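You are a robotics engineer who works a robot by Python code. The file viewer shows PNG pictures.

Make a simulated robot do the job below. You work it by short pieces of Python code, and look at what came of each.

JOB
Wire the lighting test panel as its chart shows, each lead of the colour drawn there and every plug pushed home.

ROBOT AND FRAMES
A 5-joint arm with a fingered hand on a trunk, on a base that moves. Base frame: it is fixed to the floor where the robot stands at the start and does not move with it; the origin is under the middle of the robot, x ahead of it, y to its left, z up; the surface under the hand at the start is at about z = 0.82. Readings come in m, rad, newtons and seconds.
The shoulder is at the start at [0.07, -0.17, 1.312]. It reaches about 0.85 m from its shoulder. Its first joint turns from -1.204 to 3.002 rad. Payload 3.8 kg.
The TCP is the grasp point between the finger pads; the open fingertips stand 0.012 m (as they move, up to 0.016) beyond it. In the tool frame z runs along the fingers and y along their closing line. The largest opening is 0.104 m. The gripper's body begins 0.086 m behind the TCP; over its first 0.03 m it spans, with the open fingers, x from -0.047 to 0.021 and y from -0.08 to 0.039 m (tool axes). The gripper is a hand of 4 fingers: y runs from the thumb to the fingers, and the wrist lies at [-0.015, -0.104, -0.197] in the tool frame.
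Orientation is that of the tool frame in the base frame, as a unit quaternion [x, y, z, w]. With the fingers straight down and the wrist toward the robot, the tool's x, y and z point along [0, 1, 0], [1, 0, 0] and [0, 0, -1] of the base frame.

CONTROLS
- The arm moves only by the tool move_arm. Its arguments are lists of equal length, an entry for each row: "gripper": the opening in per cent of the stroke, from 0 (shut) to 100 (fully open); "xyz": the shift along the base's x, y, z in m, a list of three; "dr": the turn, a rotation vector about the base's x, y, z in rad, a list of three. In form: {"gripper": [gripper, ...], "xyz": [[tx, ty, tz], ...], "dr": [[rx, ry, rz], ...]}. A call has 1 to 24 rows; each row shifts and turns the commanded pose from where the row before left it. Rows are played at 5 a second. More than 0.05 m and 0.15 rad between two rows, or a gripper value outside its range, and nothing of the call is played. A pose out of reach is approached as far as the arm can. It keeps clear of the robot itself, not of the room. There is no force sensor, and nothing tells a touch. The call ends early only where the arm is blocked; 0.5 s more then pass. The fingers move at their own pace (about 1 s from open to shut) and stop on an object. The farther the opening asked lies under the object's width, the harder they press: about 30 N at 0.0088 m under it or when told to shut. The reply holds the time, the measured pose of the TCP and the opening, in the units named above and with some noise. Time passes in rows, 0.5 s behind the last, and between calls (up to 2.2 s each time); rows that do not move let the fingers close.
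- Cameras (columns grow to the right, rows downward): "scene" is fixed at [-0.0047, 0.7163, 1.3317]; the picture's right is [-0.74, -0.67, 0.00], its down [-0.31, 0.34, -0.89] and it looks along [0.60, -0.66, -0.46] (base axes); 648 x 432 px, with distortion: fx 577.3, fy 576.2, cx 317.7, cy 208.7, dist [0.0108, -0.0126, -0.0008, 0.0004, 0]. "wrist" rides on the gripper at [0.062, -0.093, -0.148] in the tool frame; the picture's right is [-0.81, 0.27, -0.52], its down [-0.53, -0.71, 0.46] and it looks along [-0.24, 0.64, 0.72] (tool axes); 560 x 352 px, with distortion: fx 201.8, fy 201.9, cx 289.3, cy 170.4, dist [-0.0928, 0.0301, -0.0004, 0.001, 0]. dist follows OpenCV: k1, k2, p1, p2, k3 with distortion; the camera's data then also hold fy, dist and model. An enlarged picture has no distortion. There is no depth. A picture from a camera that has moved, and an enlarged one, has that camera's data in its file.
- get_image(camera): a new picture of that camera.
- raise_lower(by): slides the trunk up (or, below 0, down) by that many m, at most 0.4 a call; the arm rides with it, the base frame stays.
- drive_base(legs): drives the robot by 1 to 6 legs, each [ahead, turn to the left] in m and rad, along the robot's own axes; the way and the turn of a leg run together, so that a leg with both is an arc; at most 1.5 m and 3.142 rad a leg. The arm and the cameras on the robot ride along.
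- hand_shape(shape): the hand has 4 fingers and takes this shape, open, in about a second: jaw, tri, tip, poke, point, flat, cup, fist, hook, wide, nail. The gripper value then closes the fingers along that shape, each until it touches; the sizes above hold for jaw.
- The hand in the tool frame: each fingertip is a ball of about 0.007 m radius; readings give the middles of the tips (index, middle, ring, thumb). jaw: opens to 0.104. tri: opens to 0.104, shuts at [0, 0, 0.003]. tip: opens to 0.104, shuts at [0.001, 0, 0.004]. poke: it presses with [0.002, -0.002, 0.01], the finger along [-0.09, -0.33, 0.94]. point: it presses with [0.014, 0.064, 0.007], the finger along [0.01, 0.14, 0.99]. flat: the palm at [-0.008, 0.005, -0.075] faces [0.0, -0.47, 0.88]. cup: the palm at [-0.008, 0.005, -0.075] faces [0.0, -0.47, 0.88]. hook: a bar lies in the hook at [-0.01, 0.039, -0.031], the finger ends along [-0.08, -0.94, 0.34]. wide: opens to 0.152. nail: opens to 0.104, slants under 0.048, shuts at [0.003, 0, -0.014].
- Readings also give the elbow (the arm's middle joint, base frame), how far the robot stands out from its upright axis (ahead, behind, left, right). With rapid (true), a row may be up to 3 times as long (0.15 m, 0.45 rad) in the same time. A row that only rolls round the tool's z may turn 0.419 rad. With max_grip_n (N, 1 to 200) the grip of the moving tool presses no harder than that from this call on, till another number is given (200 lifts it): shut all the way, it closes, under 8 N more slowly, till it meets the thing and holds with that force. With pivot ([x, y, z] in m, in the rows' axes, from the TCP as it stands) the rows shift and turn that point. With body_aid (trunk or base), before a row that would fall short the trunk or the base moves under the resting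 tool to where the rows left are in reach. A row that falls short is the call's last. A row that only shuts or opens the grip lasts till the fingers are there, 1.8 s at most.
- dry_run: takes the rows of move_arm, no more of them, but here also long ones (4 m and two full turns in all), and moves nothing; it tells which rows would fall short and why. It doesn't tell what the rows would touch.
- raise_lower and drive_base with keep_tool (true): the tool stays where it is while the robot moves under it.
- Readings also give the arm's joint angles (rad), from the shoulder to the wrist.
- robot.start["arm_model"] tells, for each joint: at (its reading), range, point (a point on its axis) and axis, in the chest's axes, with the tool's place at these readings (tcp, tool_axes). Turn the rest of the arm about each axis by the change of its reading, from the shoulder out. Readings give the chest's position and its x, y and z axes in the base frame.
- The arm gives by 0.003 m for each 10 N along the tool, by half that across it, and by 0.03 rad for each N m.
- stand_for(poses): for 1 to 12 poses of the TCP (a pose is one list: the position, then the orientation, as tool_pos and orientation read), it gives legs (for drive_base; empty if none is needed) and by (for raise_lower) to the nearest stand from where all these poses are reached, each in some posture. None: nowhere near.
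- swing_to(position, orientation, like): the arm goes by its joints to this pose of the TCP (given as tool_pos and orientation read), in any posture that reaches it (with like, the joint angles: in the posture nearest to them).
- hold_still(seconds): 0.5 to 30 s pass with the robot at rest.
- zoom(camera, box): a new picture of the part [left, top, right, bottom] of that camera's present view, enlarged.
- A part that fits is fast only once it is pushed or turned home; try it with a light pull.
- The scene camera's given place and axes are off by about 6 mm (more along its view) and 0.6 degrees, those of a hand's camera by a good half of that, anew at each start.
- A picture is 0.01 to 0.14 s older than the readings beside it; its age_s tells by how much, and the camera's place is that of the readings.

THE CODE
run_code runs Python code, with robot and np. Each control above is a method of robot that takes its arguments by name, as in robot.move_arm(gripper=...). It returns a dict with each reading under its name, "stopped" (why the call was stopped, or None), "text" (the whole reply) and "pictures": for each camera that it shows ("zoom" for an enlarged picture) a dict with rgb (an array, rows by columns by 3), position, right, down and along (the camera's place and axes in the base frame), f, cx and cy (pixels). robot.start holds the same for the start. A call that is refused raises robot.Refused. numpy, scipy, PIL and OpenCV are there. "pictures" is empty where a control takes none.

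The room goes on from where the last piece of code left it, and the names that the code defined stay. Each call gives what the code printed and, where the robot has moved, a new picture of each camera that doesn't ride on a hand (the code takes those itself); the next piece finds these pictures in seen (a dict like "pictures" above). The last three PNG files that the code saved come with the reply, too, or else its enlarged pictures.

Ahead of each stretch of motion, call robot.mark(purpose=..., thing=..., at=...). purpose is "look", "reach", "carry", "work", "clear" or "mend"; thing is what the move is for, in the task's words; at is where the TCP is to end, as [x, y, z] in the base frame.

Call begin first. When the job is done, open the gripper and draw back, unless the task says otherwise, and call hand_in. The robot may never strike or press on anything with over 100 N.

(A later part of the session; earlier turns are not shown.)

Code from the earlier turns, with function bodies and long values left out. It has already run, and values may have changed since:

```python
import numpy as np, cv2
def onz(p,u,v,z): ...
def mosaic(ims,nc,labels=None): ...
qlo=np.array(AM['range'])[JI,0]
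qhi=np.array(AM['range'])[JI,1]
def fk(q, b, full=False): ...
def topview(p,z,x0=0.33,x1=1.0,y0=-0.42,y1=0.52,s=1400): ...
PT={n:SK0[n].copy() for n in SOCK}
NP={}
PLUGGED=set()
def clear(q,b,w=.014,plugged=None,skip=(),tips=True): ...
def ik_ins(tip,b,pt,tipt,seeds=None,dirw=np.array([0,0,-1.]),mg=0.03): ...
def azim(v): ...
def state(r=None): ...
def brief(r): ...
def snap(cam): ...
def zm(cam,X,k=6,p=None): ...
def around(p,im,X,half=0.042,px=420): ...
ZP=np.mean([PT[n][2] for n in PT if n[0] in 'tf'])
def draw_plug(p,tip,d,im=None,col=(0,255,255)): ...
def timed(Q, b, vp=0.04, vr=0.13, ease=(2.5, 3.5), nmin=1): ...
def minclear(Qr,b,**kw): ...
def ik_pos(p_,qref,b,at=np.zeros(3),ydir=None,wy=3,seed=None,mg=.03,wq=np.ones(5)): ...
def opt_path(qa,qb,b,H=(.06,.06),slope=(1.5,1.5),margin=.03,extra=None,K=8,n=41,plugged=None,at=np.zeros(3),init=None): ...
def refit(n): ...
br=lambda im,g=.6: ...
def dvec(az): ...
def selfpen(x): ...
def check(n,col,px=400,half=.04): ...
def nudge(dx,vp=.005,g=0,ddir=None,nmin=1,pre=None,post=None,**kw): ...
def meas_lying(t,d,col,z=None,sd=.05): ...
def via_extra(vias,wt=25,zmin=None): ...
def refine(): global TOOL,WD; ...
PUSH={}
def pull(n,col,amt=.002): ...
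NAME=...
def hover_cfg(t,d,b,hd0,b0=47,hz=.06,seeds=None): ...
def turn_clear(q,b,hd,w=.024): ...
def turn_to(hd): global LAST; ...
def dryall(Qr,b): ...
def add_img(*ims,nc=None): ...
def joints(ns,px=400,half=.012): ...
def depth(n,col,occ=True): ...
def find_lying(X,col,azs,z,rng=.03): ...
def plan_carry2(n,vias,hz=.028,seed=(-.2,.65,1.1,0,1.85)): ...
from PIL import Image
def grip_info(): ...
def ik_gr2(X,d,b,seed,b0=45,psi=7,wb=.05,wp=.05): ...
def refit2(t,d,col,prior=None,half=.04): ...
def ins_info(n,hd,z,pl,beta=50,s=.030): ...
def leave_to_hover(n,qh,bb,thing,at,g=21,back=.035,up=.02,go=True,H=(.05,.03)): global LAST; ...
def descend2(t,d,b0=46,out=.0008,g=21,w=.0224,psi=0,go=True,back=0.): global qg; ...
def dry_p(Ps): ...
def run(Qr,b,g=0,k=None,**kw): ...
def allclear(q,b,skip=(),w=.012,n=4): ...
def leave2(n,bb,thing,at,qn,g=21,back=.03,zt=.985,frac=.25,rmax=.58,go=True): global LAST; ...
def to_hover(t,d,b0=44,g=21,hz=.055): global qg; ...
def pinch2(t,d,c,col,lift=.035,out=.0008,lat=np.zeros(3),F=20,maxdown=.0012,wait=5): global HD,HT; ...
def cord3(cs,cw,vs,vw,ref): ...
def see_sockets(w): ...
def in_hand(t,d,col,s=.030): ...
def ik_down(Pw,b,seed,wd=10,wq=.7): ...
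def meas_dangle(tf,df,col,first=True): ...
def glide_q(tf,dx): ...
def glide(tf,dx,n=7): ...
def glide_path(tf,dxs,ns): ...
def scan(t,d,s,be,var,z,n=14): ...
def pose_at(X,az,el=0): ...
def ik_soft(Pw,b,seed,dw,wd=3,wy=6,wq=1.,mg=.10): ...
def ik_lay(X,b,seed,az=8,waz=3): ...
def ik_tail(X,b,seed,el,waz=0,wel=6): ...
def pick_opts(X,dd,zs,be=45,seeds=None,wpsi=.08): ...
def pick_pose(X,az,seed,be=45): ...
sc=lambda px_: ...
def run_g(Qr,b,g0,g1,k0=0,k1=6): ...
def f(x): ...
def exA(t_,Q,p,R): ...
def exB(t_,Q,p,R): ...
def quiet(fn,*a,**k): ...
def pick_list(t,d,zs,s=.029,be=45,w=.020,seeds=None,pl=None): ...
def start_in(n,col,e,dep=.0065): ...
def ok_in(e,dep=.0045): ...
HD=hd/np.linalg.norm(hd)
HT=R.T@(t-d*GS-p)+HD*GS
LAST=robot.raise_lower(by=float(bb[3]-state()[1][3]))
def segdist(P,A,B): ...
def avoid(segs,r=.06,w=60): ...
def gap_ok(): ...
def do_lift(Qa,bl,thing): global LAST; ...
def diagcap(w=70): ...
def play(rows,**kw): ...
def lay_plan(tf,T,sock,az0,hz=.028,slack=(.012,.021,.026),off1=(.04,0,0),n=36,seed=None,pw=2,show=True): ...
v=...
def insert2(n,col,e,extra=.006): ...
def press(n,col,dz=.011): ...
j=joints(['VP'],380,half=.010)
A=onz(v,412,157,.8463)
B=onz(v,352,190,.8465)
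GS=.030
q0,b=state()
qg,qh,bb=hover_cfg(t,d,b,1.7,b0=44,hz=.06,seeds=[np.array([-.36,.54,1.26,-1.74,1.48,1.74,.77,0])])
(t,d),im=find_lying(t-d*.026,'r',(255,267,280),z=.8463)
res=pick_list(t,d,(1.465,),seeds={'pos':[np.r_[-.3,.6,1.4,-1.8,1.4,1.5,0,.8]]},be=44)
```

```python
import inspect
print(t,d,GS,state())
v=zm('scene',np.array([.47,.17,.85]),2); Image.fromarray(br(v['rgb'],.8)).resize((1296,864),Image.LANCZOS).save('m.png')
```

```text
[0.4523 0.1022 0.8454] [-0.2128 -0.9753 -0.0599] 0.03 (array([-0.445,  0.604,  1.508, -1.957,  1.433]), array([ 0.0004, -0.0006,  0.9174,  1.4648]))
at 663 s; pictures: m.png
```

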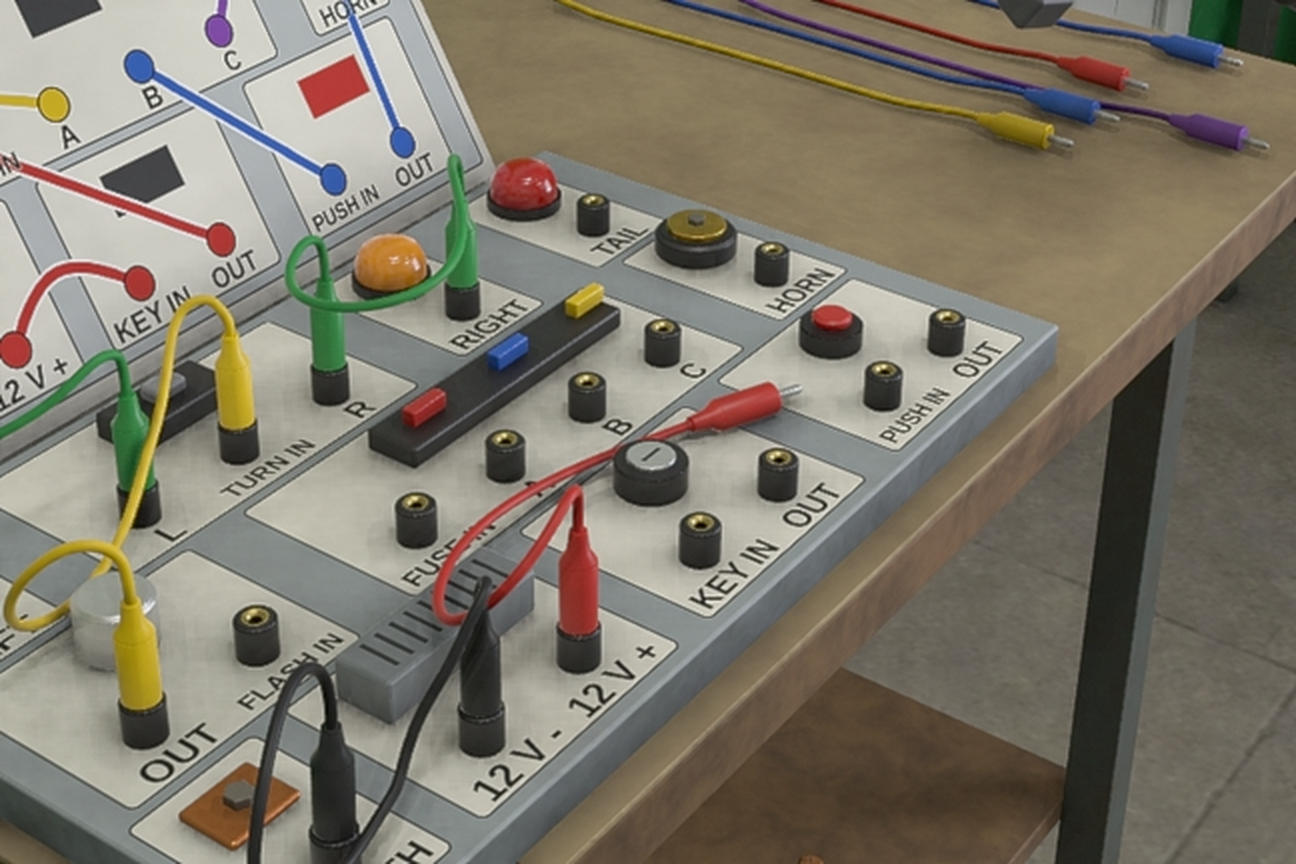

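```python
q0,b=state(); print(turn_clear(q0,b,1.64))
b1=b.copy(); b1[2]=1.64
print('tcp after turn',fk(q0,b1)[0])
qg=ik_gr2(t-d*GS+[0,0,.0012],d,b1,np.array([-.25,.52,1.23,-1.78,1.51]),44,0,wb=.12,wp=.02)
print(allclear(qg,b1,['panel'],.0224,5))
pg,Rg=fk(qg,b1); qh=ik_pos(pg+[0,0,.045],qg,b1,ydir=Rg[:,1],wy=4,mg=.05); print(qh, allclear(qh,b1,['panel'],.0224,5))
for a in np.linspace(b[2],1.64,6):
    bb=b.copy(); bb[2]=a; print(round(a,2),fk(q0,bb)[0].round(3),clear(q0,bb,.024)[:2])
```

```text
(0.044, 'button', [0.0, -0.019, 0.003])
tcp after turn [0.4695 0.0861 0.9113]
grasp 0.0 [-0.247  0.524  1.226 -1.779  1.505] [43.8  0. ]
[(0.0028, 'KOUT', [0.0, -0.027, -0.017]), (0.0091, 'VM', [0.066, -0.103, -0.16]), (0.0103, 'B', [0.005, 0.029, -0.032]), (0.0163, 'key', [0.0, -0.029, -0.025]), (0.0185, 'C', [0.003, 0.025, -0.011])]
[-0.2831  0.5665  1.3778 -1.9571  1.44  ] [(0.0366, 'KOUT', [0.0, -0.018, 0.003]), (0.0371, 'VM', [0.066, -0.103, -0.16]), (0.0414, 'C', [0.001, 0.018, 0.004]), (0.0451, 'B', [0.003, 0.025, -0.011]), (0.0472, 'VP', [0.066, -0.103, -0.16])]
0.92 [ 0.41  -0.246  0.911] (0.0821, 'table')
1.06 [ 0.441 -0.184  0.911] (0.0811, 'table')
1.21 [ 0.463 -0.119  0.911] (0.0783, 'button')
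1.35 [ 0.475 -0.051  0.911] (0.0691, 'panel')
1.5 [0.477 0.018 0.911] (0.0493, 'POUT')
1.64 [0.47  0.086 0.911] (0.0448, 'VP')
at 663 s; pictures: none, as the robot has not moved
```

```python
robot.mark(purpose='reach',thing='second plug of the red lead',at=[float(x) for x in (t-d*GS)])
turn_to(1.64)
t,d=refit2(t,d,'r')
```

```text
t 665.8 stop None p [0.4707 0.0832 0.9112] w 0.0224 q [-0.445  0.606  1.51  -1.957  1.433] b [ 0.0005 -0.0009  1.6298  1.4647] model err [-0.5  1.2 -0.7] [-0.5  1.5 -2.4]
refine ['PIN', 'C', 'POUT', 'KOUT', 'B', 'KIN', 'A'] cost 1.0 tool-reading mm [ 0.2 -1.4 -0.2]
moved mm [ 0.6 -1.7 -1.2] grip pt [ 1.4 -1.9 -1.6] [-0.2428 -0.969  -0.0457] [(126, 0.15, [-0.0, 0.0]), (123, 0.09, [0.0, 0.2])]
at 666 s; pictures: scene, m.png
```

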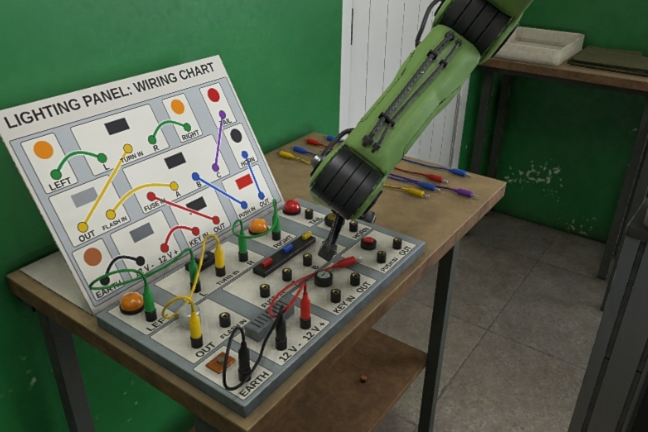

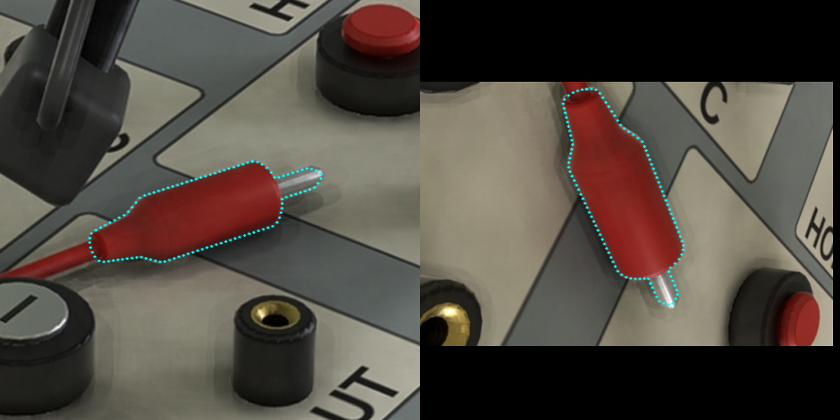

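```python
print(t,d,(t-d*GS))
c=descend2(t,d,44,out=.0012,g=21,psi=0)
```

```text
[0.4529 0.1005 0.8443] [-0.2428 -0.969  -0.0457] [0.4601 0.1296 0.8456]
grasp 0.0 [-0.213  0.52   1.181 -1.785  1.497] [43.7  0. ]
every row is in reach [(0.01, 'VM'), (0.0063, 'VM'), (0.0044, 'KOUT'), (0.0035, 'KOUT')]
t 667.9 stop None p [0.4612 0.1315 0.8505] w 0.0225 q [-0.22   0.522  1.189 -1.787  1.494] b [-0.0003 -0.001   1.6292  1.465 ] model err [ 0.5  0.9 -0.6] [-0.7  1.3 -0.4]
refine ['A', 'FUSE'] cost 0.9 tool-reading mm [-0.  -0.3  0.3]
plug - GC: along -0.7 y -0.3 out 2.5 dir in tool [-0.691 -0.004  0.723] w 0.0225 [[-0.0003, 0.0191, 0.0039], [0.0004, -0.0192, 0.0033]]
at 668 s; pictures: scene, m.png
```

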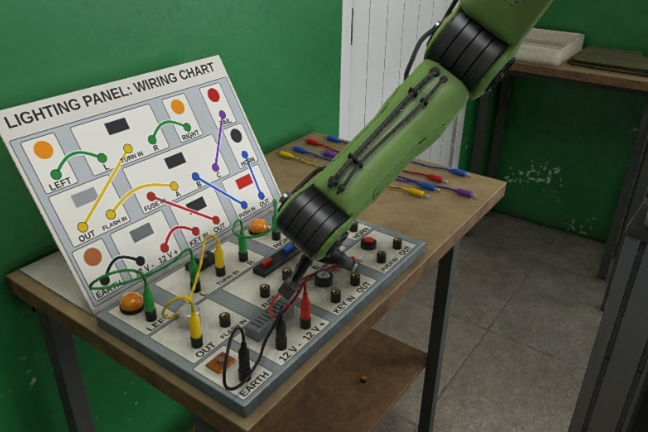

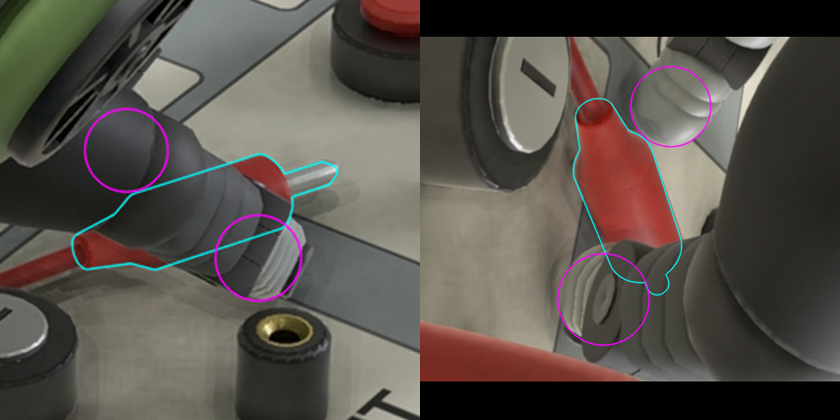

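```python
V=pinch2(t,d,c,'r',lift=.03,out=.0008,F=20,wait=6)
```

```text
t 669.8 stop None p [0.4631 0.1292 0.8517] w 0.0051 q [-0.222  0.524  1.19  -1.789  1.496] b [-0.0002 -0.001   1.6291  1.465 ] model err [ 1.1 -0.3 -0.2] [2.5 0.2 1.2]
t 669.8 w 0.0051 [ 0.6 11.1  5.2] [-0.4 -9.6  1.7] gap 21.0 dOUT 3.3
t 671.1 stop None p [0.4601 0.1308 0.8781] w 0.0047 q [-0.209  0.541  1.232 -1.925  1.473] b [ 0.0005 -0.0008  1.6292  1.4652] model err [-0.5  0.3 -1.1] [-0.4 -1.4  1.7]
t 671.1 w 0.0047 [1.  9.4 4.8] [ -0.7 -11.3   4. ] gap 20.8 dOUT 1.7
refine ['KOUT', 'KIN', 'A', 'FUSE'] cost 0.9 tool-reading mm [ 0.3 -0.   0.2]
held [-0.0183  0.0004  0.0242] [-0.7149  0.0298  0.6986] beta 45.7 out 1.3 s 27.1 y 0.5 [(43, 0.09, [-0.1, -0.2]), (65, 0.08, [-0.0, -0.0])]
   out_GC 1.9
at 671 s; pictures: scene, m.png
```

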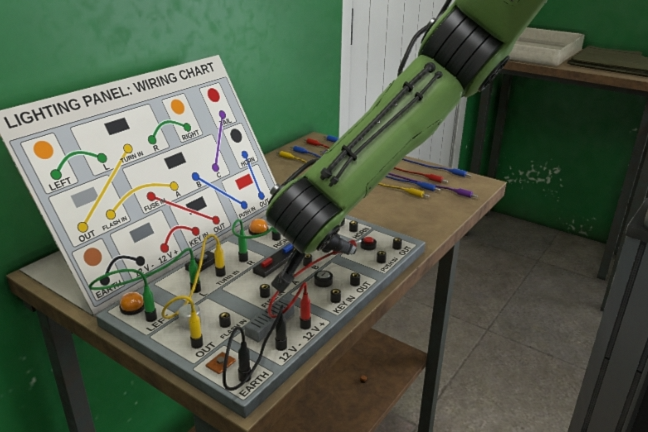

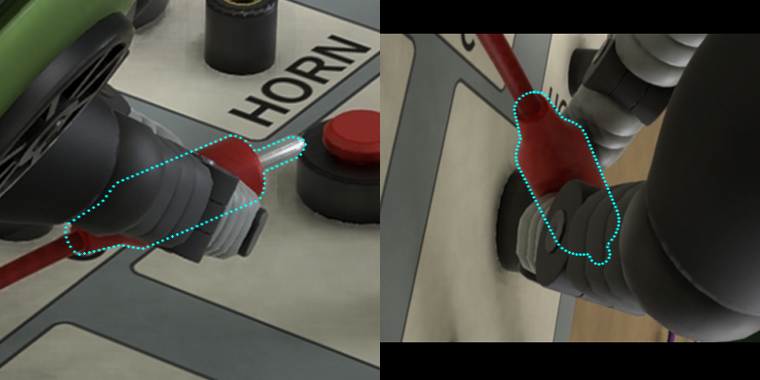

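```python
q0,b=state()
for sd in ([-.2,.65,1.1,0,1.85],[-.6,1.,1.4,.2,1.9],[0,.3,1.3,-.3,1.4],[.3,.3,1.3,-.8,1.4]):
    o=ik_ins(PT['KIN']+[0,0,.028],b,HD,HT,[np.array(sd)]); o2=ik_ins(PT['KIN']-[0,0,.0134],b,HD,HT,[o.x]); print(round(o.cost,2),o.x.round(2),azim(fk(o.x,b)[1][:,2]).round(0),round(o2.cost,2),o2.x.round(2),allclear(o2.x,b,['KIN'],.012,3))
print(qlo,qhi)
v=zm('scene',np.array([.43,.2,.87]),3); w=snap('wrist')
Image.fromarray(mosaic([np.array(Image.fromarray(br(v['rgb'],.8)).resize((780,520),Image.LANCZOS)),np.array(Image.fromarray(w['rgb']).resize((780,520),Image.LANCZOS))],2)).save('m.png')
```

```text
0.0 [-0.85  0.83  1.2   0.68  1.7 ] 157.0 0.0 [-0.74  0.69  1.08  0.65  1.68] [(0.0161, 'key', [-0.028, 0.025, -0.037]), (0.0162, 'key2', [-0.027, 0.016, -0.039]), (0.0219, 'panel', [0.0, -0.013, 0.003])]
0.0 [-0.85  0.83  1.2   0.68  1.7 ] 157.0 0.0 [-0.74  0.69  1.08  0.65  1.68] [(0.0161, 'key', [-0.028, 0.025, -0.037]), (0.0162, 'key2', [-0.027, 0.016, -0.039]), (0.0219, 'panel', [0.0, -0.013, 0.003])]
0.0 [-0.85  0.83  1.2   0.68  1.7 ] 157.0 0.0 [-0.74  0.69  1.08  0.65  1.68] [(0.0161, 'key', [-0.028, 0.025, -0.037]), (0.0162, 'key2', [-0.027, 0.016, -0.039]), (0.0219, 'panel', [0.0, -0.013, 0.003])]
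0.0 [-0.85  0.83  1.2   0.68  1.7 ] 157.0 0.0 [-0.74  0.69  1.08  0.65  1.68] [(0.0161, 'key', [-0.028, 0.025, -0.037]), (0.0162, 'key2', [-0.027, 0.016, -0.039]), (0.0219, 'panel', [0.0, -0.013, 0.003])]
[-1.1519 -0.4014  0.0349 -2.0071 -3.002 ] [2.9671 2.5656 2.5133 2.0071 3.002 ]
at 671 s; pictures: m.png
```

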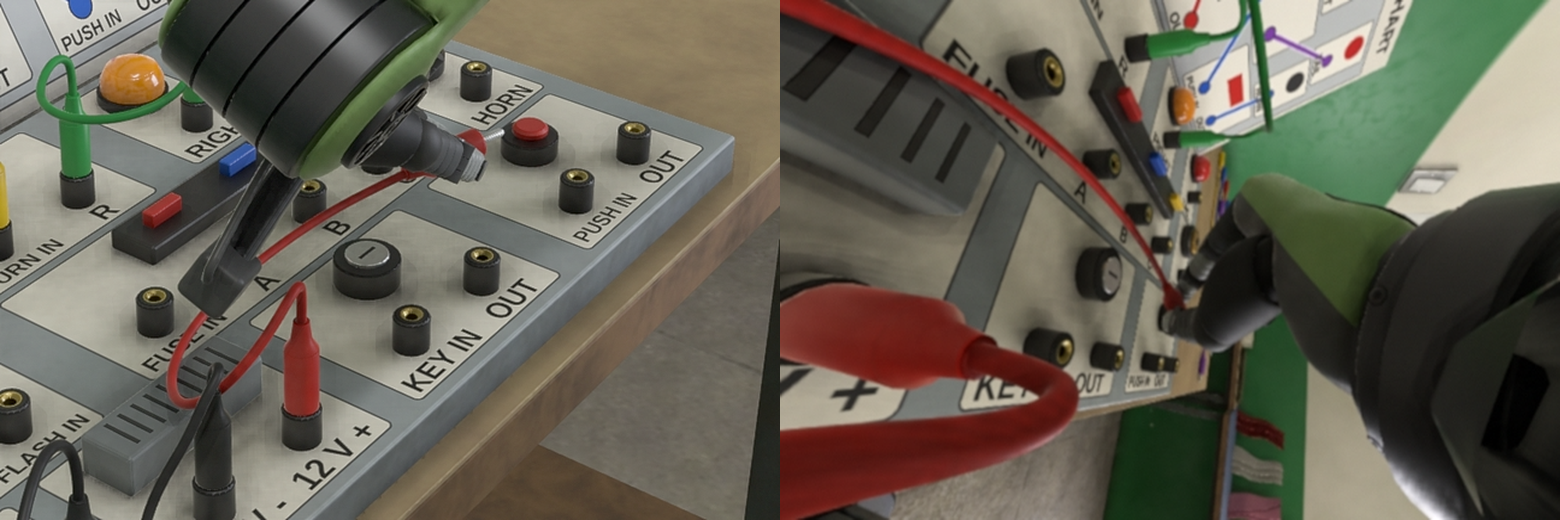

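```python
Qr,b,ok=plan_carry2('KIN',[(.25,(.44,.095,.935)),(.55,(.345,.12,.945)),(.8,(.36,.19,.93))],seed=(-.85,.83,1.2,.68,1.7))
print(ok)
for q in Qr[::2]:
    p,R=fk(q,b); tail=p+R@(HT-HD*.055); cam=p+R@np.array([.062,-.093,-.148]); print(q.round(2),'tail',tail.round(3),'dist',np.linalg.norm(tail-PT['VP']-[0,0,.045]).round(3),'dir',(R@HD).round(2),'cam',cam.round(2),clear(q,b,.012)[:2])
```

```text
end 0.0 [-0.85  0.83  1.2   0.68  1.7 ] az 157 home 0.0 (0.0161, 'key', [-0.028, 0.025, -0.037])
[[ 0.461  0.131  0.879 -0.209  0.541  1.232 -1.925  1.473]
 [ 0.457  0.113  0.899 -0.464  0.595  1.598 -1.852  1.454]
 [ 0.431  0.1    0.926 -0.795  0.699  1.976 -1.618  1.449]
 [ 0.383  0.109  0.934 -1.03   0.809  2.148 -1.241  1.473]
 [ 0.346  0.151  0.931 -1.119  0.944  2.101 -0.734  1.524]
 [ 0.353  0.189  0.929 -1.116  1.067  1.857 -0.141  1.601]
 [ 0.401  0.204  0.926 -0.983  0.971  1.447  0.447  1.677]
 [ 0.418  0.204  0.913 -0.848  0.829  1.203  0.681  1.703]]
22 every row is in reach (0, 22, (0.0162, 'VM', [0.066, -0.103, -0.16]))
True
[-0.21  0.54  1.23 -1.92  1.47] tail [0.466 0.155 0.873] dist 0.137 dir [-0.24 -0.97  0.06] cam [0.41 0.3  0.93] (0.0162, 'VM')
[-0.34  0.57  1.43 -1.9   1.46] tail [0.463 0.147 0.883] dist 0.141 dir [-0.12 -0.99  0.01] cam [0.39 0.28 0.95] (0.0365, 'C')
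[-0.58  0.63  1.75 -1.79  1.45] tail [0.447 0.131 0.907] dist 0.149 dir [ 0.13 -0.99 -0.09] cam [0.35 0.24 0.99] (0.0477, 'PIN')
[-0.79  0.7   1.98 -1.62  1.45] tail [0.421 0.123 0.927] dist 0.155 dir [ 0.34 -0.92 -0.21] cam [0.31 0.2  1.03] (0.0609, 'PIN')
[-0.96  0.77  2.11 -1.38  1.46] tail [0.386 0.124 0.938] dist 0.157 dir [ 0.47 -0.8  -0.36] cam [0.28 0.16 1.06] (0.0691, 'PIN')
[-1.08  0.85  2.16 -1.09  1.49] tail [0.351 0.136 0.944] dist 0.156 dir [ 0.52 -0.66 -0.54] cam [0.27 0.14 1.09] (0.0783, 'KOUT')
[-1.12  0.94  2.1  -0.73  1.52] tail [0.33  0.164 0.946] dist 0.142 dir [ 0.49 -0.5  -0.72] cam [0.28 0.14 1.1 ] (0.0855, 'KOUT')
[-1.12  1.04  1.95 -0.34  1.57] tail [0.331 0.19  0.948] dist 0.123 dir [ 0.41 -0.34 -0.85] cam [0.31 0.14 1.11] (0.0764, 'VP')
[-1.1   1.08  1.74  0.06  1.63] tail [0.354 0.202 0.952] dist 0.104 dir [ 0.28 -0.23 -0.93] cam [0.36 0.13 1.1 ] (0.0603, 'VP')
[-0.98  0.97  1.45  0.45  1.68] tail [0.394 0.208 0.95 ] dist 0.085 dir [ 0.11 -0.11 -0.99] cam [0.42 0.12 1.09] (0.054, 'VP')
[-0.86  0.85  1.23  0.66  1.7 ] tail [0.413 0.206 0.94 ] dist 0.08 dir [ 0.01 -0.01 -1.  ] cam [0.44 0.1  1.07] (0.0505, 'KIN')
at 671 s; pictures: scene
```

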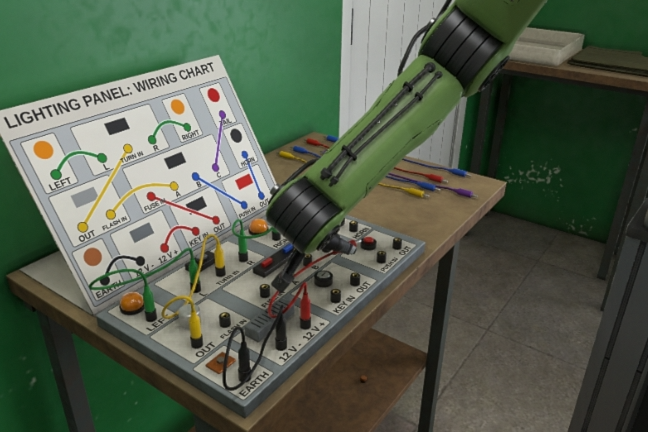

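```python
def plan_carry3(n,vias,hz=.028,seed=(-.2,.65,1.1,0,1.85),wt=60,K=11,first=None,v=.042):
    q0,b=state(); o=ik_ins(PT[n]+[0,0,hz],b,HD,HT,[np.array(seed)]); q1=o.x; o2=ik_ins(PT[n]-[0,0,.0134],b,HD,HT,[q1]); print('end',round(o.cost,1),q1.round(2),'az',round(azim(fk(q1,b)[1][:,2])),'home',round(o2.cost,1),clear(o2.x,b,.012,skip=[n]))
    Q=opt_path(q0,q1,b,H=(.04,.04),slope=(.8,.8),margin=.04,K=K,extra=via_extra([(a,np.array(x)) for a,x in vias],wt))
    Qr=timed(Q,b,v,.145,(2,3)); t=dryall(Qr,b); mc=minclear(Qr,b); print(len(Qr),t,mc)
    for q in Qr[::2]:
        p,R=fk(q,b); tail=p+R@(HT-HD*.055); print(q.round(2),'tail',tail.round(3),'dist',np.linalg.norm(tail-PT[first]-[0,0,.045]).round(3),'dir',(R@HD).round(2),clear(q,b,.012)[:2],selfpen(q).round(3))
    return Qr,b,'every row' in t and o.cost<1 and mc[2][0]>.008
Qr,b,ok=plan_carry3('KIN',[(.22,(.455,.055,.915)),(.45,(.365,.06,.93)),(.65,(.315,.13,.935)),(.82,(.345,.195,.925))],seed=(-.85,.83,1.2,.68,1.7),first='VP'); print(ok)
```

```text
end 0.0 [-0.85  0.83  1.2   0.68  1.7 ] az 157 home 0.0 (0.0161, 'key', [-0.028, 0.025, -0.037])
22 every row is in reach (0, 22, (0.0162, 'VM', [0.066, -0.103, -0.16]))
[-0.21  0.54  1.23 -1.92  1.47] tail [0.466 0.155 0.873] dist 0.137 dir [-0.24 -0.97  0.06] (0.0162, 'VM') 0.0
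[-0.35  0.57  1.43 -1.93  1.46] tail [0.466 0.135 0.889] dist 0.153 dir [-0.13 -0.99  0.05] (0.0379, 'VP') 0.0
[-0.66  0.63  1.76 -1.81  1.44] tail [0.451 0.087 0.91 ] dist 0.193 dir [ 0.13 -0.99  0.01] (0.0467, 'button') 0.0
[-0.88  0.66  1.99 -1.62  1.44] tail [0.408 0.07  0.921] dist 0.206 dir [ 0.32 -0.94 -0.14] (0.055, 'POUT') 0.0
[-1.02  0.69  2.14 -1.39  1.45] tail [0.359 0.08  0.933] dist 0.203 dir [ 0.41 -0.85 -0.34] (0.0707, 'PIN') 0.0
[-1.1   0.74  2.19 -1.11  1.47] tail [0.321 0.109 0.941] dist 0.191 dir [ 0.43 -0.72 -0.55] (0.0929, 'panel') 0.0
[-1.12  0.82  2.14 -0.76  1.51] tail [0.303 0.149 0.944] dist 0.169 dir [ 0.41 -0.54 -0.74] (0.1001, 'panel') 0.0
[-1.11  0.92  1.98 -0.38  1.56] tail [0.311 0.18  0.944] dist 0.142 dir [ 0.34 -0.37 -0.86] (0.0888, 'KIN') 0.0
[-1.06  0.96  1.76  0.01  1.62] tail [0.337 0.202 0.944] dist 0.11 dir [ 0.23 -0.23 -0.95] (0.0612, 'VP') 0.0
[-0.96  0.91  1.48  0.4   1.67] tail [0.377 0.21  0.944] dist 0.084 dir [ 0.09 -0.1  -0.99] (0.0504, 'VP') 0.0
[-0.86  0.84  1.24  0.65  1.7 ] tail [0.41  0.206 0.939] dist 0.079 dir [ 0.01 -0.01 -1.  ] (0.0497, 'KIN') 0.0
True
at 671 s; pictures: scene
```

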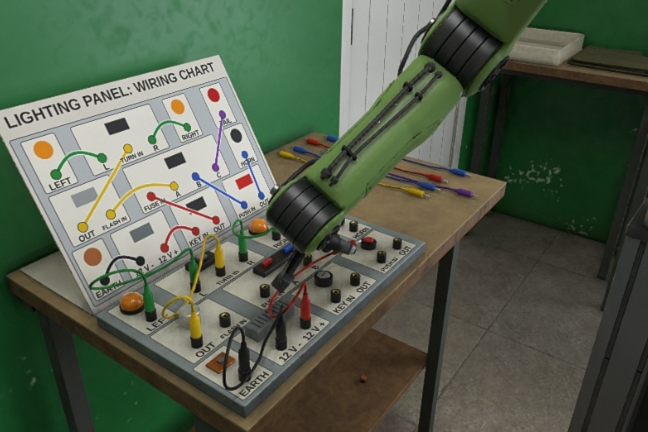

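```python
robot.mark(purpose='carry',thing='second plug of the red lead to socket KEY IN',at=[float(x) for x in fk(Qr[-1],b)[0]])
if run(Qr,b,0):
    grip_info(); e=check('KIN','r')
    v=zm('scene',np.array([.41,.23,.87]),3); add_img(np.array(Image.fromarray(br(v['rgb'],.8)).resize((600,400),Image.LANCZOS)))
```

```text
in reach with offset [0, 0, 0] 22
t 675.8 stop None p [0.4183 0.205  0.9141] w 0.0056 q [-0.855  0.836  1.21   0.679  1.712] b [ 0.0006 -0.0008  1.6292  1.4652] model err [-0.3  1.7 -0.3] [-1.1 -0.8  0.4]
t 675.8 w 0.0056 [1.  9.4 4.8] [ -0.7 -11.3   4. ] gap 20.8 dOUT 1.7
refine ['KOUT'] cost 0.7 tool-reading mm [ 0.9 -1.  -0.8]
held [-0.0204 -0.0013  0.0227] [-0.7603 -0.0339  0.6487] beta 49.5 out 0.6 s 27.5 y 0.6 [(86, 0.08, [-0.2, 0.2]), (51, 0.21, [0.0, -0.1])]
tip-KIN [ 2.4 -2.4 27.9] dir [ 0.031 -0.093 -0.995] tips [0.001, 0.0094, 0.0048] [-0.0007, -0.0113, 0.004]
at 676 s; pictures: scene, m.png
```

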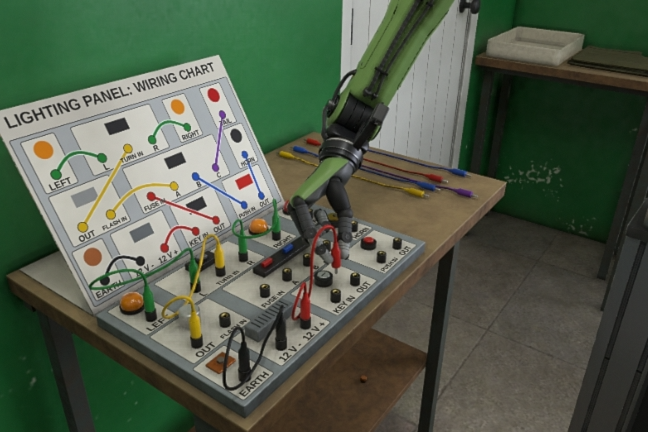

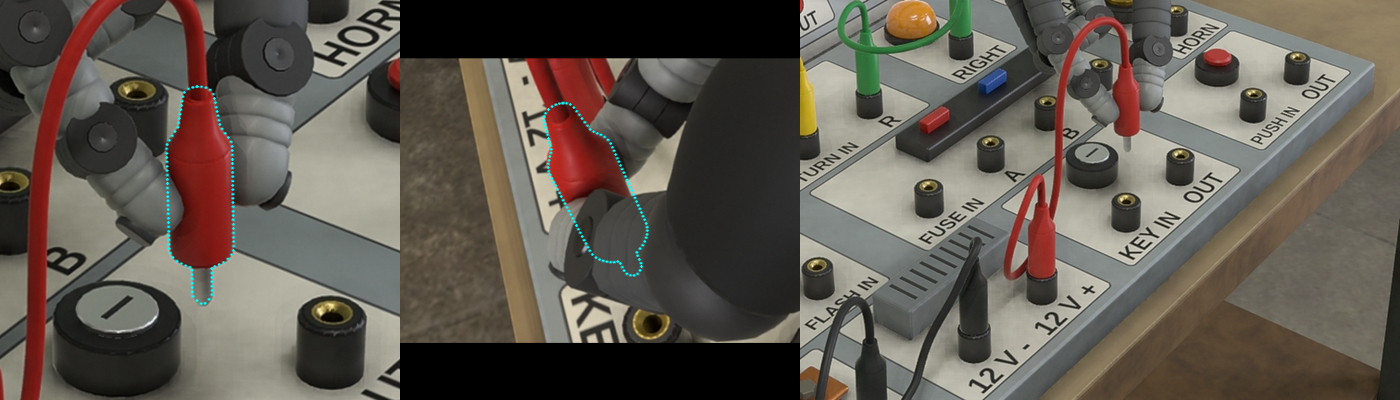

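```python
e,dp=insert2('KIN','r',e,extra=.0085); print(e,dp)
```

```text
t 677.2 stop None p [0.4174 0.2045 0.8871] w 0.0057 q [-0.726  0.702  1.021  0.799  1.656] b [ 0.0006 -0.0007  1.6292  1.4653] model err [-0.6  1.1 -1.3] [ 0.6  2.3 -3.6]
refine ['KOUT', 'FLASH'] cost 1.5 tool-reading mm [ 0.8 -0.9  0.2]
held [-0.0204 -0.0009  0.0228] [-0.7615 -0.0295  0.6475] beta 49.6 out 1.0 s 28.2 y 0.7 [(86, 0.08, [-0.3, 0.3]), (63, 0.17, [0.0, -0.1])]
tip-KIN [0.9 0.8 1.8] dir [ 0.009 -0.002 -1.   ] tips [0.001, 0.0094, 0.0048] [-0.0001, -0.011, 0.0027]
t 678.5 stop None p [0.4179 0.2032 0.88  ] w 0.0068 q [-0.698  0.674  0.979  0.812  1.655] b [ 0.0004 -0.0009  1.6291  1.4653] model err [ 0.6  0.5 -0.5] [ 1.5 -1.3 -1.3]
t 678.5 w 0.0068 [ 1.4 10.7  4.7] [  0.  -11.6   1.9] gap 22.5 dOUT 3.0
refine ['KOUT', 'FLASH'] cost 0.6 tool-reading mm [-0.5 -0.2 -0.7]
held [-0.0208 -0.0014  0.0209] [-0.8026 -0.0572  0.5938] beta 53.5 out 1.3 s 27.8 y 0.6 [(102, 0.08, [-0.2, 0.2]), (66, 0.19, [0.0, -0.1])]
tip-KIN [ 1.  -1.1 -5.1] dir [ 0.044 -0.056 -0.997] tips [0.0014, 0.0107, 0.0047] [0.0, -0.0116, 0.0019]
t 680.1 stop None p [0.4169 0.2024 0.867 ] w 0.0065 q [-0.648  0.634  0.901  0.834  1.644] b [-0.002  -0.0006  1.6289  1.4654] model err [ 0.4 -0.4 -0.1] [ 0.2 -1.7  1.3]
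KIN depth mm 13.45 lean [ 0.006 -0.038] [(92, 0.13, [-0.0, -0.0])]
hand moved 12.7 of 16.8
t 680.1 w 0.0065 [ 1.9 10.1  5.1] [  3.6 -10.    1.5] gap 20.5 dOUT 1.5
t 680.8 stop None p [0.417  0.2014 0.8689] w 0.0057 q [-0.668  0.646  0.935  0.817  1.646] b [ 0.0004 -0.0004  1.6292  1.4648] model err [-0.4 -1.4 -1.3] [-0.4  0.4  1.1]
KIN depth mm 13.34 lean [ 0.016 -0.039] [(104, 0.12, [-0.0, -0.0])]
t 680.8 w 0.0057 [ 1.6 10.1  5.2] [  2.3 -10.    2.4] gap 20.3 dOUT 1.6
[ 0.001  -0.0011 -0.0051] 0.01333548490735581
at 681 s; pictures: scene, m.png
```

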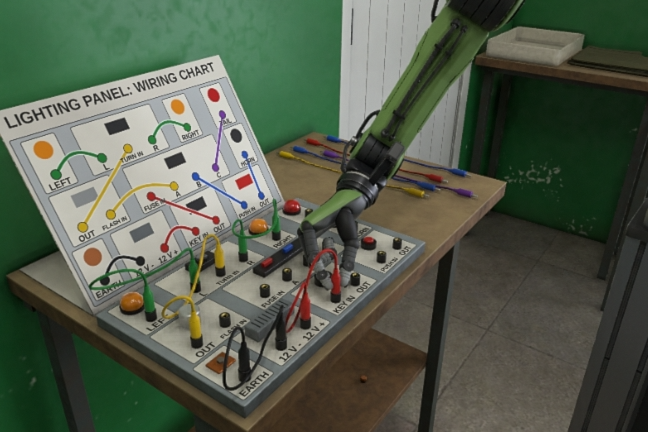

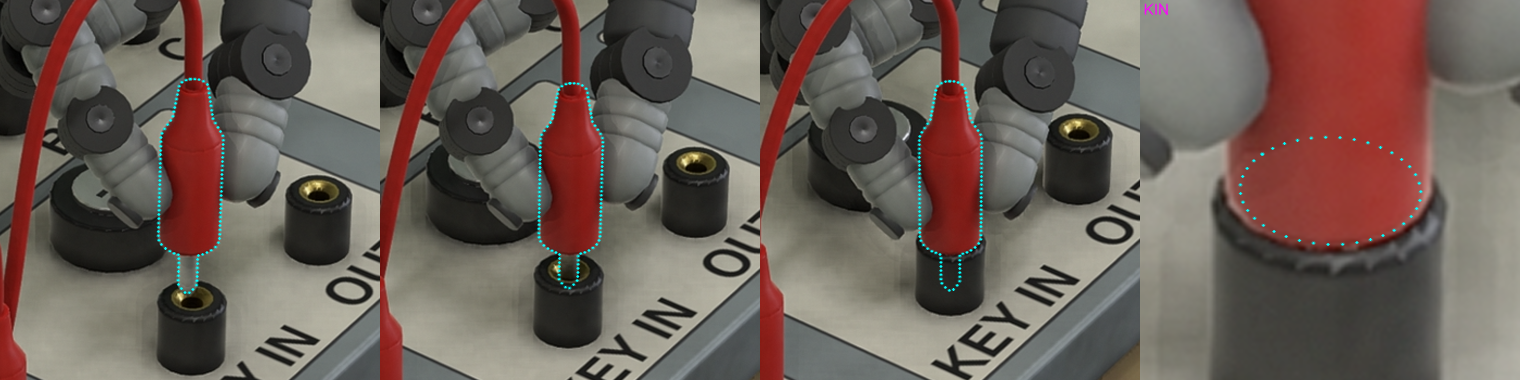

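```python
PLUGGED.add('KIN')
q0,b=state()
old=set(PLUGGED)
for extra_ in (['FUSE'],['FUSE','KOUT','FLASH'],['FUSE','KOUT','A']):
    PLUGGED|=set(extra_); print(extra_)
    for az in (240,258,275):
        dd=dvec(az); tt=np.array([.460,.130,.8463])+dd*.03
        print(' az',az); pick_list(tt,dd,[1.465],seeds={'pos':[np.r_[-.25,.52,1.23,-1.78,1.51,1.64,0,np.radians(45)]]})
    PLUGGED.clear(); PLUGGED|=old
```

```text
['FUSE']
 az 240
pos 1.465: 0.0 [ 0.02  0.48  0.94 -1.84  1.52  1.51] psi -0 be 45 [(0.0, 'panel'), (0.0093, 'KOUT'), (0.0093, 'key')]
 az 258
pos 1.465: 0.0 [-0.24  0.52  1.18 -1.78  1.48  1.65] psi 0 be 45 [(0.0, 'panel'), (0.003, 'VM'), (0.0043, 'KOUT')]
 az 275
pos 1.465: 0.0 [-0.5   0.55  1.35 -1.66  1.52  1.82] psi -0 be 45 [(0.0, 'panel'), (0.0046, 'KOUT'), (0.0068, 'KIN')]
['FUSE', 'KOUT', 'FLASH']
 az 240
pos 1.465: 0.0 [ 0.02  0.48  0.94 -1.84  1.52  1.51] psi -0 be 45 [(0.0, 'panel'), (0.0083, 'KOUT'), (0.0093, 'key')]
 az 258
pos 1.465: 0.0 [-0.24  0.52  1.18 -1.78  1.48  1.65] psi 0 be 45 [(0.0, 'panel'), (0.0005, 'KOUT'), (0.003, 'VM')]
 az 275
pos 1.465: 0.0 [-0.5   0.55  1.35 -1.66  1.52  1.82] psi -0 be 45 [(-0.0101, 'KOUT'), (0.0, 'panel'), (0.0068, 'KIN')]
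['FUSE', 'KOUT', 'A']
 az 240
pos 1.465: 0.0 [ 0.02  0.48  0.94 -1.84  1.52  1.51] psi -0 be 45 [(0.0, 'panel'), (0.0083, 'KOUT'), (0.0093, 'key')]
 az 258
pos 1.465: 0.0 [-0.24  0.52  1.18 -1.78  1.48  1.65] psi 0 be 45 [(0.0, 'panel'), (0.0005, 'KOUT'), (0.003, 'VM')]
 az 275
pos 1.465: 0.0 [-0.5   0.55  1.35 -1.66  1.52  1.82] psi -0 be 45 [(-0.0101, 'KOUT'), (0.0, 'panel'), (0.0068, 'KIN')]
at 681 s; pictures: none, as the robot has not moved
```

```python
v=refit('r2'); t,d=NP['r2']; print(t,d,azim(d))
q0,b=state()
for z in (1.465,1.43,1.40,1.385):
    bz=b.copy(); bz[3]=z; print(z); qg,qh,bb=hover_cfg(t,d,bz,.85,b0=44,hz=.055,seeds=[np.array([.4,.55,.5,-1.85,1.5,.9,.77,0])])
v=zm('scene',t-d*.03,6); Image.fromarray(around(v,draw_plug(v,t,d,br(v['rgb'],.8)),t-d*.026,.09,700)).save('m.png')
```

```text
r2 [ 0.5193 -0.2706  0.8261] 183.7 [(121, 0.13, [-0.0, 0.0])]
[ 0.5193 -0.2706  0.8261] [-0.998  -0.064   0.0015] -176.3319259026037
1.465
grasp 19.7 [ 0.454  0.606  0.144 -1.193  1.684  0.744] [68.8 -0.4] (0.1734, 'chart', [0.066, -0.103, -0.16])
hover [ 0.533  0.659  0.16  -1.436  1.506] [-0.  11.4 -0.9]
1.43
grasp 9.5 [ 0.503  0.645  0.138 -1.339  1.568  0.757] [61.3 -0.2] (0.1622, 'chart', [0.066, -0.103, -0.16])
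hover [ 0.55   0.697  0.194 -1.58   1.411] [ 0.4 10.2 -1.2]
1.4
grasp 4.1 [ 0.532  0.683  0.135 -1.453  1.478  0.776] [55.4 -0.1] (0.1555, 'chart', [0.066, -0.103, -0.16])
hover [ 0.556  0.735  0.218 -1.692  1.333] [ 0.5  9.4 -1.3]
1.385
grasp 2.3 [ 0.541  0.704  0.136 -1.506  1.435  0.788] [52.6 -0.1] (0.1529, 'chart', [0.066, -0.103, -0.16])
hover [ 0.556  0.755  0.23  -1.745  1.294] [ 0.5  9.  -1.4]
at 681 s; pictures: m.png
```

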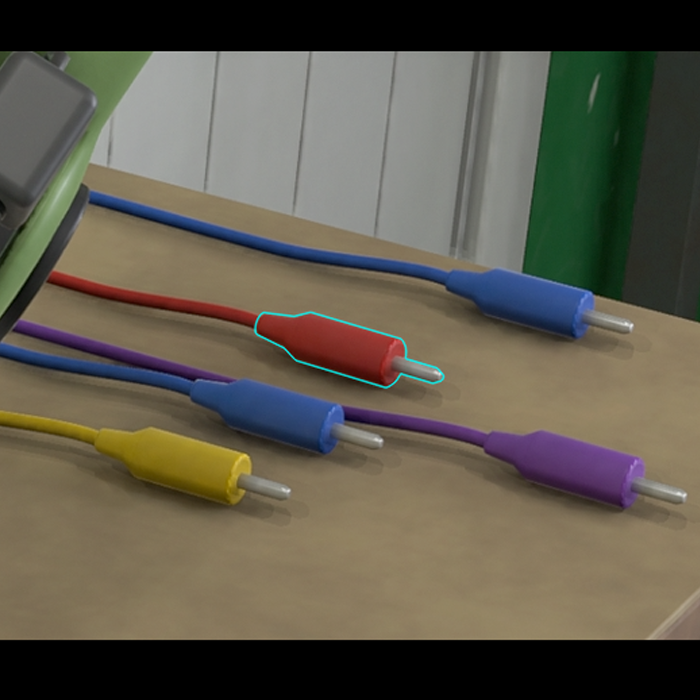

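```python
for z in (1.365,1.35,1.335):
    bz=b.copy(); bz[3]=z; print(z); qg,qh,bb=hover_cfg(t,d,bz,.85,b0=44,hz=.055,seeds=[np.array([.4,.55,.5,-1.85,1.5,.9,.77,0])])
print(LAST['text'][-900:])
v=zm('scene',np.array([.62,-.25,.82]),3)
im=topview(v,.8215,.40,.86,-.37,-.14,2600); Image.fromarray(im).save('m.png'); print(im.shape)
```

```text
1.365
grasp 0.8 [ 0.55   0.732  0.137 -1.575  1.379  0.806] [48.9 -0.1] (0.15, 'chart', [0.066, -0.103, -0.16])
hover [ 0.553  0.783  0.244 -1.812  1.242] [ 0.5  8.7 -1.5]
1.35
grasp 0.2 [ 0.553  0.753  0.139 -1.625  1.338  0.82 ] [46.2 -0. ] (0.1482, 'chart', 'arm')
hover [ 0.548  0.805  0.254 -1.86   1.203] [ 0.5  8.4 -1.5]
1.335
grasp 0.0 [ 0.522  0.75   0.26  -1.741  1.307  0.798] [44.  0.] (0.144, 'chart', 'arm')
hover [ 0.523  0.804  0.362 -1.957  1.176] [ 0.8  7.6 -1.6]
time_s: 680.8
tool_pos: [0.417, 0.2014, 0.8689]
orientation: [0.258, 0.87, 0.137, -0.397]
width: 0.0057
shape: tip
fingertips: [[0.0016, 0.0101, 0.0052], [-0.0081, -0.0017, -0.0595], [-0.0245, -0.0033, -0.0654], [0.0023, -0.01, 0.0024]]
joint angles: [-0.668, 0.646, 0.0, 0.935, 0.0, 0.817, 1.646]
elbow: [0.3767, -0.0557, 1.2329]
joints allow a turn about the tool's z of: [0.0, 0.0]
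trunk travel left (down, up): [-0.917, 0.023]
robot x, y, heading: [0.0017, -0.0013, 1.628]
stands out: [0.272, 0.272, 0.309, 0.545]
chest position: [0.0004, -0.0004, 1.4648]
chest axes: [[-0.0584, 0.9983, 0.0002], [-0.9983, -0.0584, 0.0004], [0.0005, -0.0002, 1.0]]
(1196, 598, 3)
at 681 s; pictures: m.png
```

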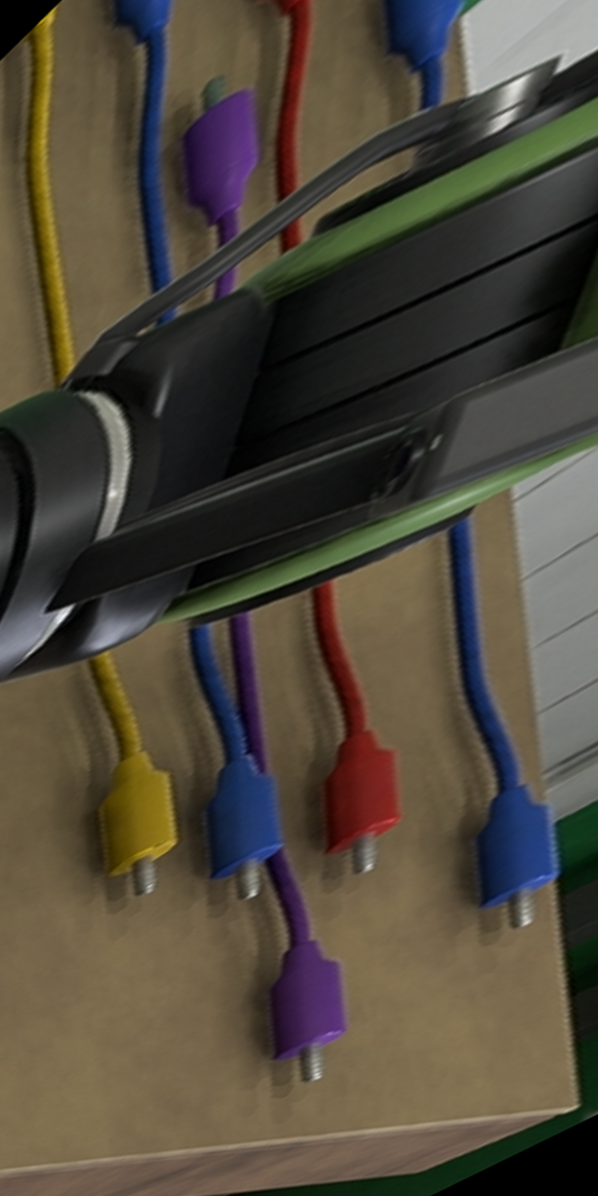

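```python
q0,b=state(); bz=b.copy(); bz[3]=1.343
qg,qh,bb=hover_cfg(t,d,bz,.85,b0=44,hz=.055,seeds=[np.array([.4,.55,.5,-1.85,1.5,.9,.77,0])])
ok=leave2('KIN',bb,'second red lead',t-d*GS,qh,zt=1.035,go=False); print(ok)
if ok:
    leave2('KIN',bb,'second red lead',t-d*GS,qh,zt=1.035)
    Image.fromarray(joints(['VP','KIN'],380)).save('m.png'); print(depth('KIN','r',False)[1])
```

```text
grasp 0.0 [ 0.554  0.764  0.14  -1.647  1.319  0.827] [45. -0.] (0.1459, 'chart', 'arm')
hover [ 0.545  0.816  0.259 -1.882  1.185] [ 0.5  8.3 -1.6]
[[ 0.417  0.203  0.87  -0.668  0.646  0.935  0.817  1.646]
 [ 0.436  0.19   0.901 -0.739  0.739  0.956  0.905  1.662]
 [ 0.446  0.187  0.983 -0.875  0.964  1.027  1.143  1.697]
 [ 0.436  0.19   1.035 -0.942  1.102  1.079  1.3    1.717]]
10 (0, 7, (0.017, 'KIN', [0.001, 0.018, 0.004])) (0.1332, 'KIN', [0.0, -0.019, 0.003]) 0.0
in reach with offset [0, 0, 0] 10
True
[[ 0.417  0.203  0.87  -0.668  0.646  0.935  0.817  1.646]
 [ 0.436  0.19   0.901 -0.739  0.739  0.956  0.905  1.662]
 [ 0.446  0.187  0.983 -0.875  0.964  1.027  1.143  1.697]
 [ 0.436  0.19   1.035 -0.942  1.102  1.079  1.3    1.717]]
10 (0, 7, (0.017, 'KIN', [0.001, 0.018, 0.004])) (0.1332, 'KIN', [0.0, -0.019, 0.003]) 0.0
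in reach with offset [0, 0, 0] 10
t 682.3 stop None p [0.4167 0.2014 0.8692] w 0.0229 q [-0.672  0.648  0.939  0.812  1.646] b [ 0.0002 -0.0001  1.6292  1.465 ] model err [-0.9 -0.7 -1. ] [ 1.2  1.7 -0.9]
in reach with offset [0, 0, 0] 10
t 684.6 stop None p [0.4368 0.1911 1.0361] w 0.0217 q [-0.944  1.107  1.08   1.302  1.719] b [0.0003 0.     1.6292 1.465 ] model err [ 0.7  0.8 -0.1] [ 1.  -0.1  0.5]
t 687.2 stop None p [ 0.4392 -0.1843  1.0346] w 0.0217 q [-0.941  1.105  1.08   1.3    1.721] b [0.0004 0.     0.8154 1.465 ] model err [ 0.6  1.1 -1.2] [-1.1  0.7 -1.5]
t 689.2 stop None p [ 0.4386 -0.184   0.914 ] w 0.0217 q [-0.941  1.107  1.082  1.297  1.721] b [ 0.0003 -0.0009  0.8161  1.3439] model err [-0.7  1.4 -0.8] [ 0.6  1.8 -3.3]
KIN depth mm 13.2 lean [ 0.024 -0.03 ] [(125, 0.12, [-0.0, -0.0])]
0.01320392586467134
at 689 s; pictures: scene, m.png
```

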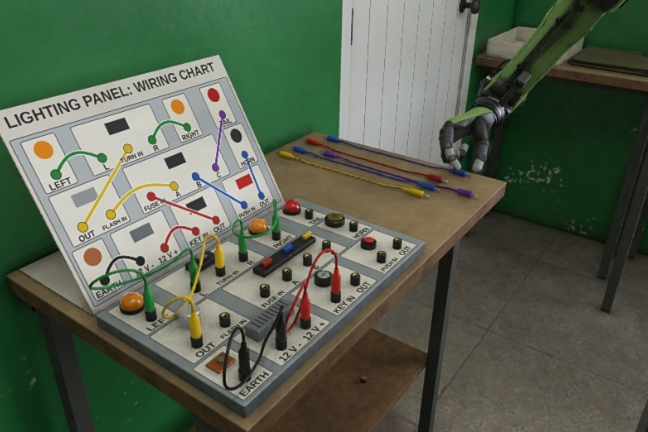

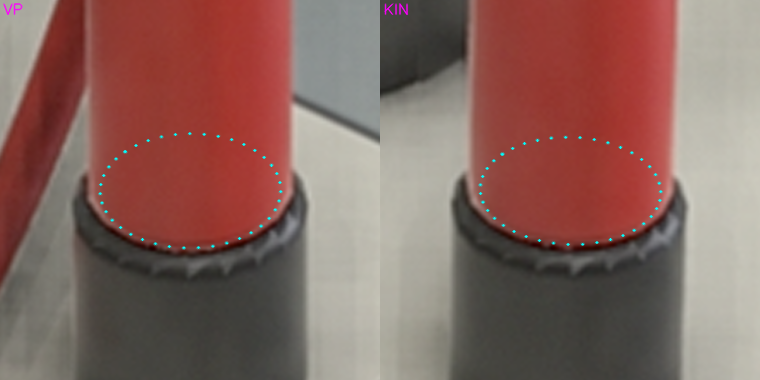

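```python
v=refit('r2'); t,d=NP['r2']
if to_hover(t,d,44,hz=.05):
    refine(); t,d=meas_lying(t,d,'r',z=ZP); print(t,d)
```

```text
r2 [ 0.5193 -0.2706  0.8261] 183.7 [(121, 0.07, [-0.0, 0.0])]
grasp [ 0.544  0.755  0.175 -1.666  1.324  0.789 -0.   ]
[[ 0.448 -0.184  0.915 -0.943  1.131  1.088  1.273  1.713]
 [ 0.563 -0.172  0.9   -0.968  1.41   1.181  0.826  1.576]
 [ 0.659 -0.175  0.881 -0.9    1.454  1.36   0.13   1.394]
 [ 0.696 -0.208  0.884 -0.662  1.24   1.517 -0.618  1.221]
 [ 0.685 -0.241  0.89  -0.326  1.006  1.484 -1.249  1.086]
 [ 0.66  -0.269  0.91   0.032  0.901  1.2   -1.695  1.   ]
 [ 0.609 -0.278  0.921  0.359  0.863  0.726 -1.938  1.022]
 [ 0.552 -0.269  0.881  0.539  0.802  0.28  -1.877  1.203]]
30 (10, 30, (0.0494, 'table', [0.0, -0.019, 0.003]))
in reach with offset [0, 0, 0] 32
t 693.4 stop None p [ 0.6936 -0.2264  0.886 ] w 0.0217 q [-0.52   1.124  1.536 -0.942  1.169] b [ 0.0007 -0.0011  0.8162  1.3439] model err [ 0.2  0.7 -1.2] [ 0.9 -1.2 -0.7]
t 696.8 stop None p [ 0.5523 -0.2692  0.8796] w 0.0214 q [ 0.543  0.805  0.271 -1.868  1.197] b [ 0.0008 -0.001   0.8162  1.3439] model err [-0.7  1.2 -1.2] [0.6 2.  0.6]
refine [] cost 0.1 tool-reading mm [-0.5 -0.5 -0.3]
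lying [ 0.5186 -0.2713  0.8259] az -174.6 el -0.7 moved [-0.8 -0.7 -0.2] [(118, 0.14, [-0.0, 0.0]), (78, 0.06, [0.4, -0.0])]
[ 0.5186 -0.2713  0.8259] [-0.9954 -0.0947 -0.0123]
at 697 s; pictures: scene, m.png
```

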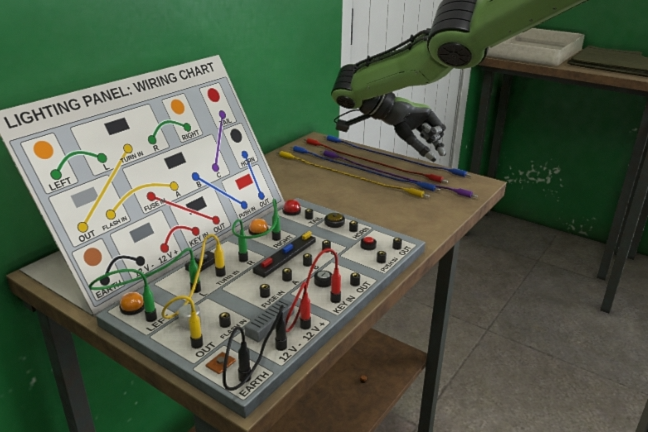

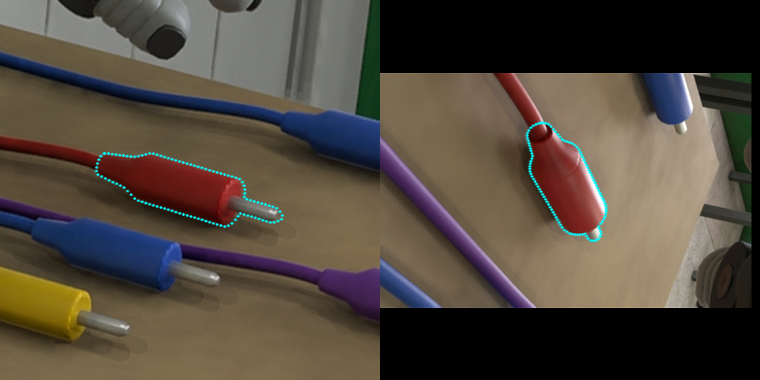

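```python
c=descend2(t,d,44,out=.0012,g=21,psi=0)
```

```text
grasp 0.01 [ 0.511  0.748  0.23  -1.694  1.304] [43.3  0. ]
every row is in reach [(0.1422, 'chart'), (0.142, 'chart'), (0.142, 'chart'), (0.142, 'chart')]
t 698.3 stop None p [ 0.551  -0.2688  0.8306] w 0.0214 q [ 0.508  0.75   0.236 -1.702  1.302] b [ 0.0007 -0.001   0.8161  1.3438] model err [-0.1  0.7 -1.3] [-1.4 -0.4 -2.2]
refine [] cost 0.5 tool-reading mm [-0.5 -0.9  0.3]
plug - GC: along -0.7 y -1.1 out 2.1 dir in tool [-0.683  0.001  0.73 ] w 0.0214 [[-0.0004, 0.0182, 0.0045], [-0.0002, -0.0191, 0.0029]]
at 698 s; pictures: scene, m.png
```

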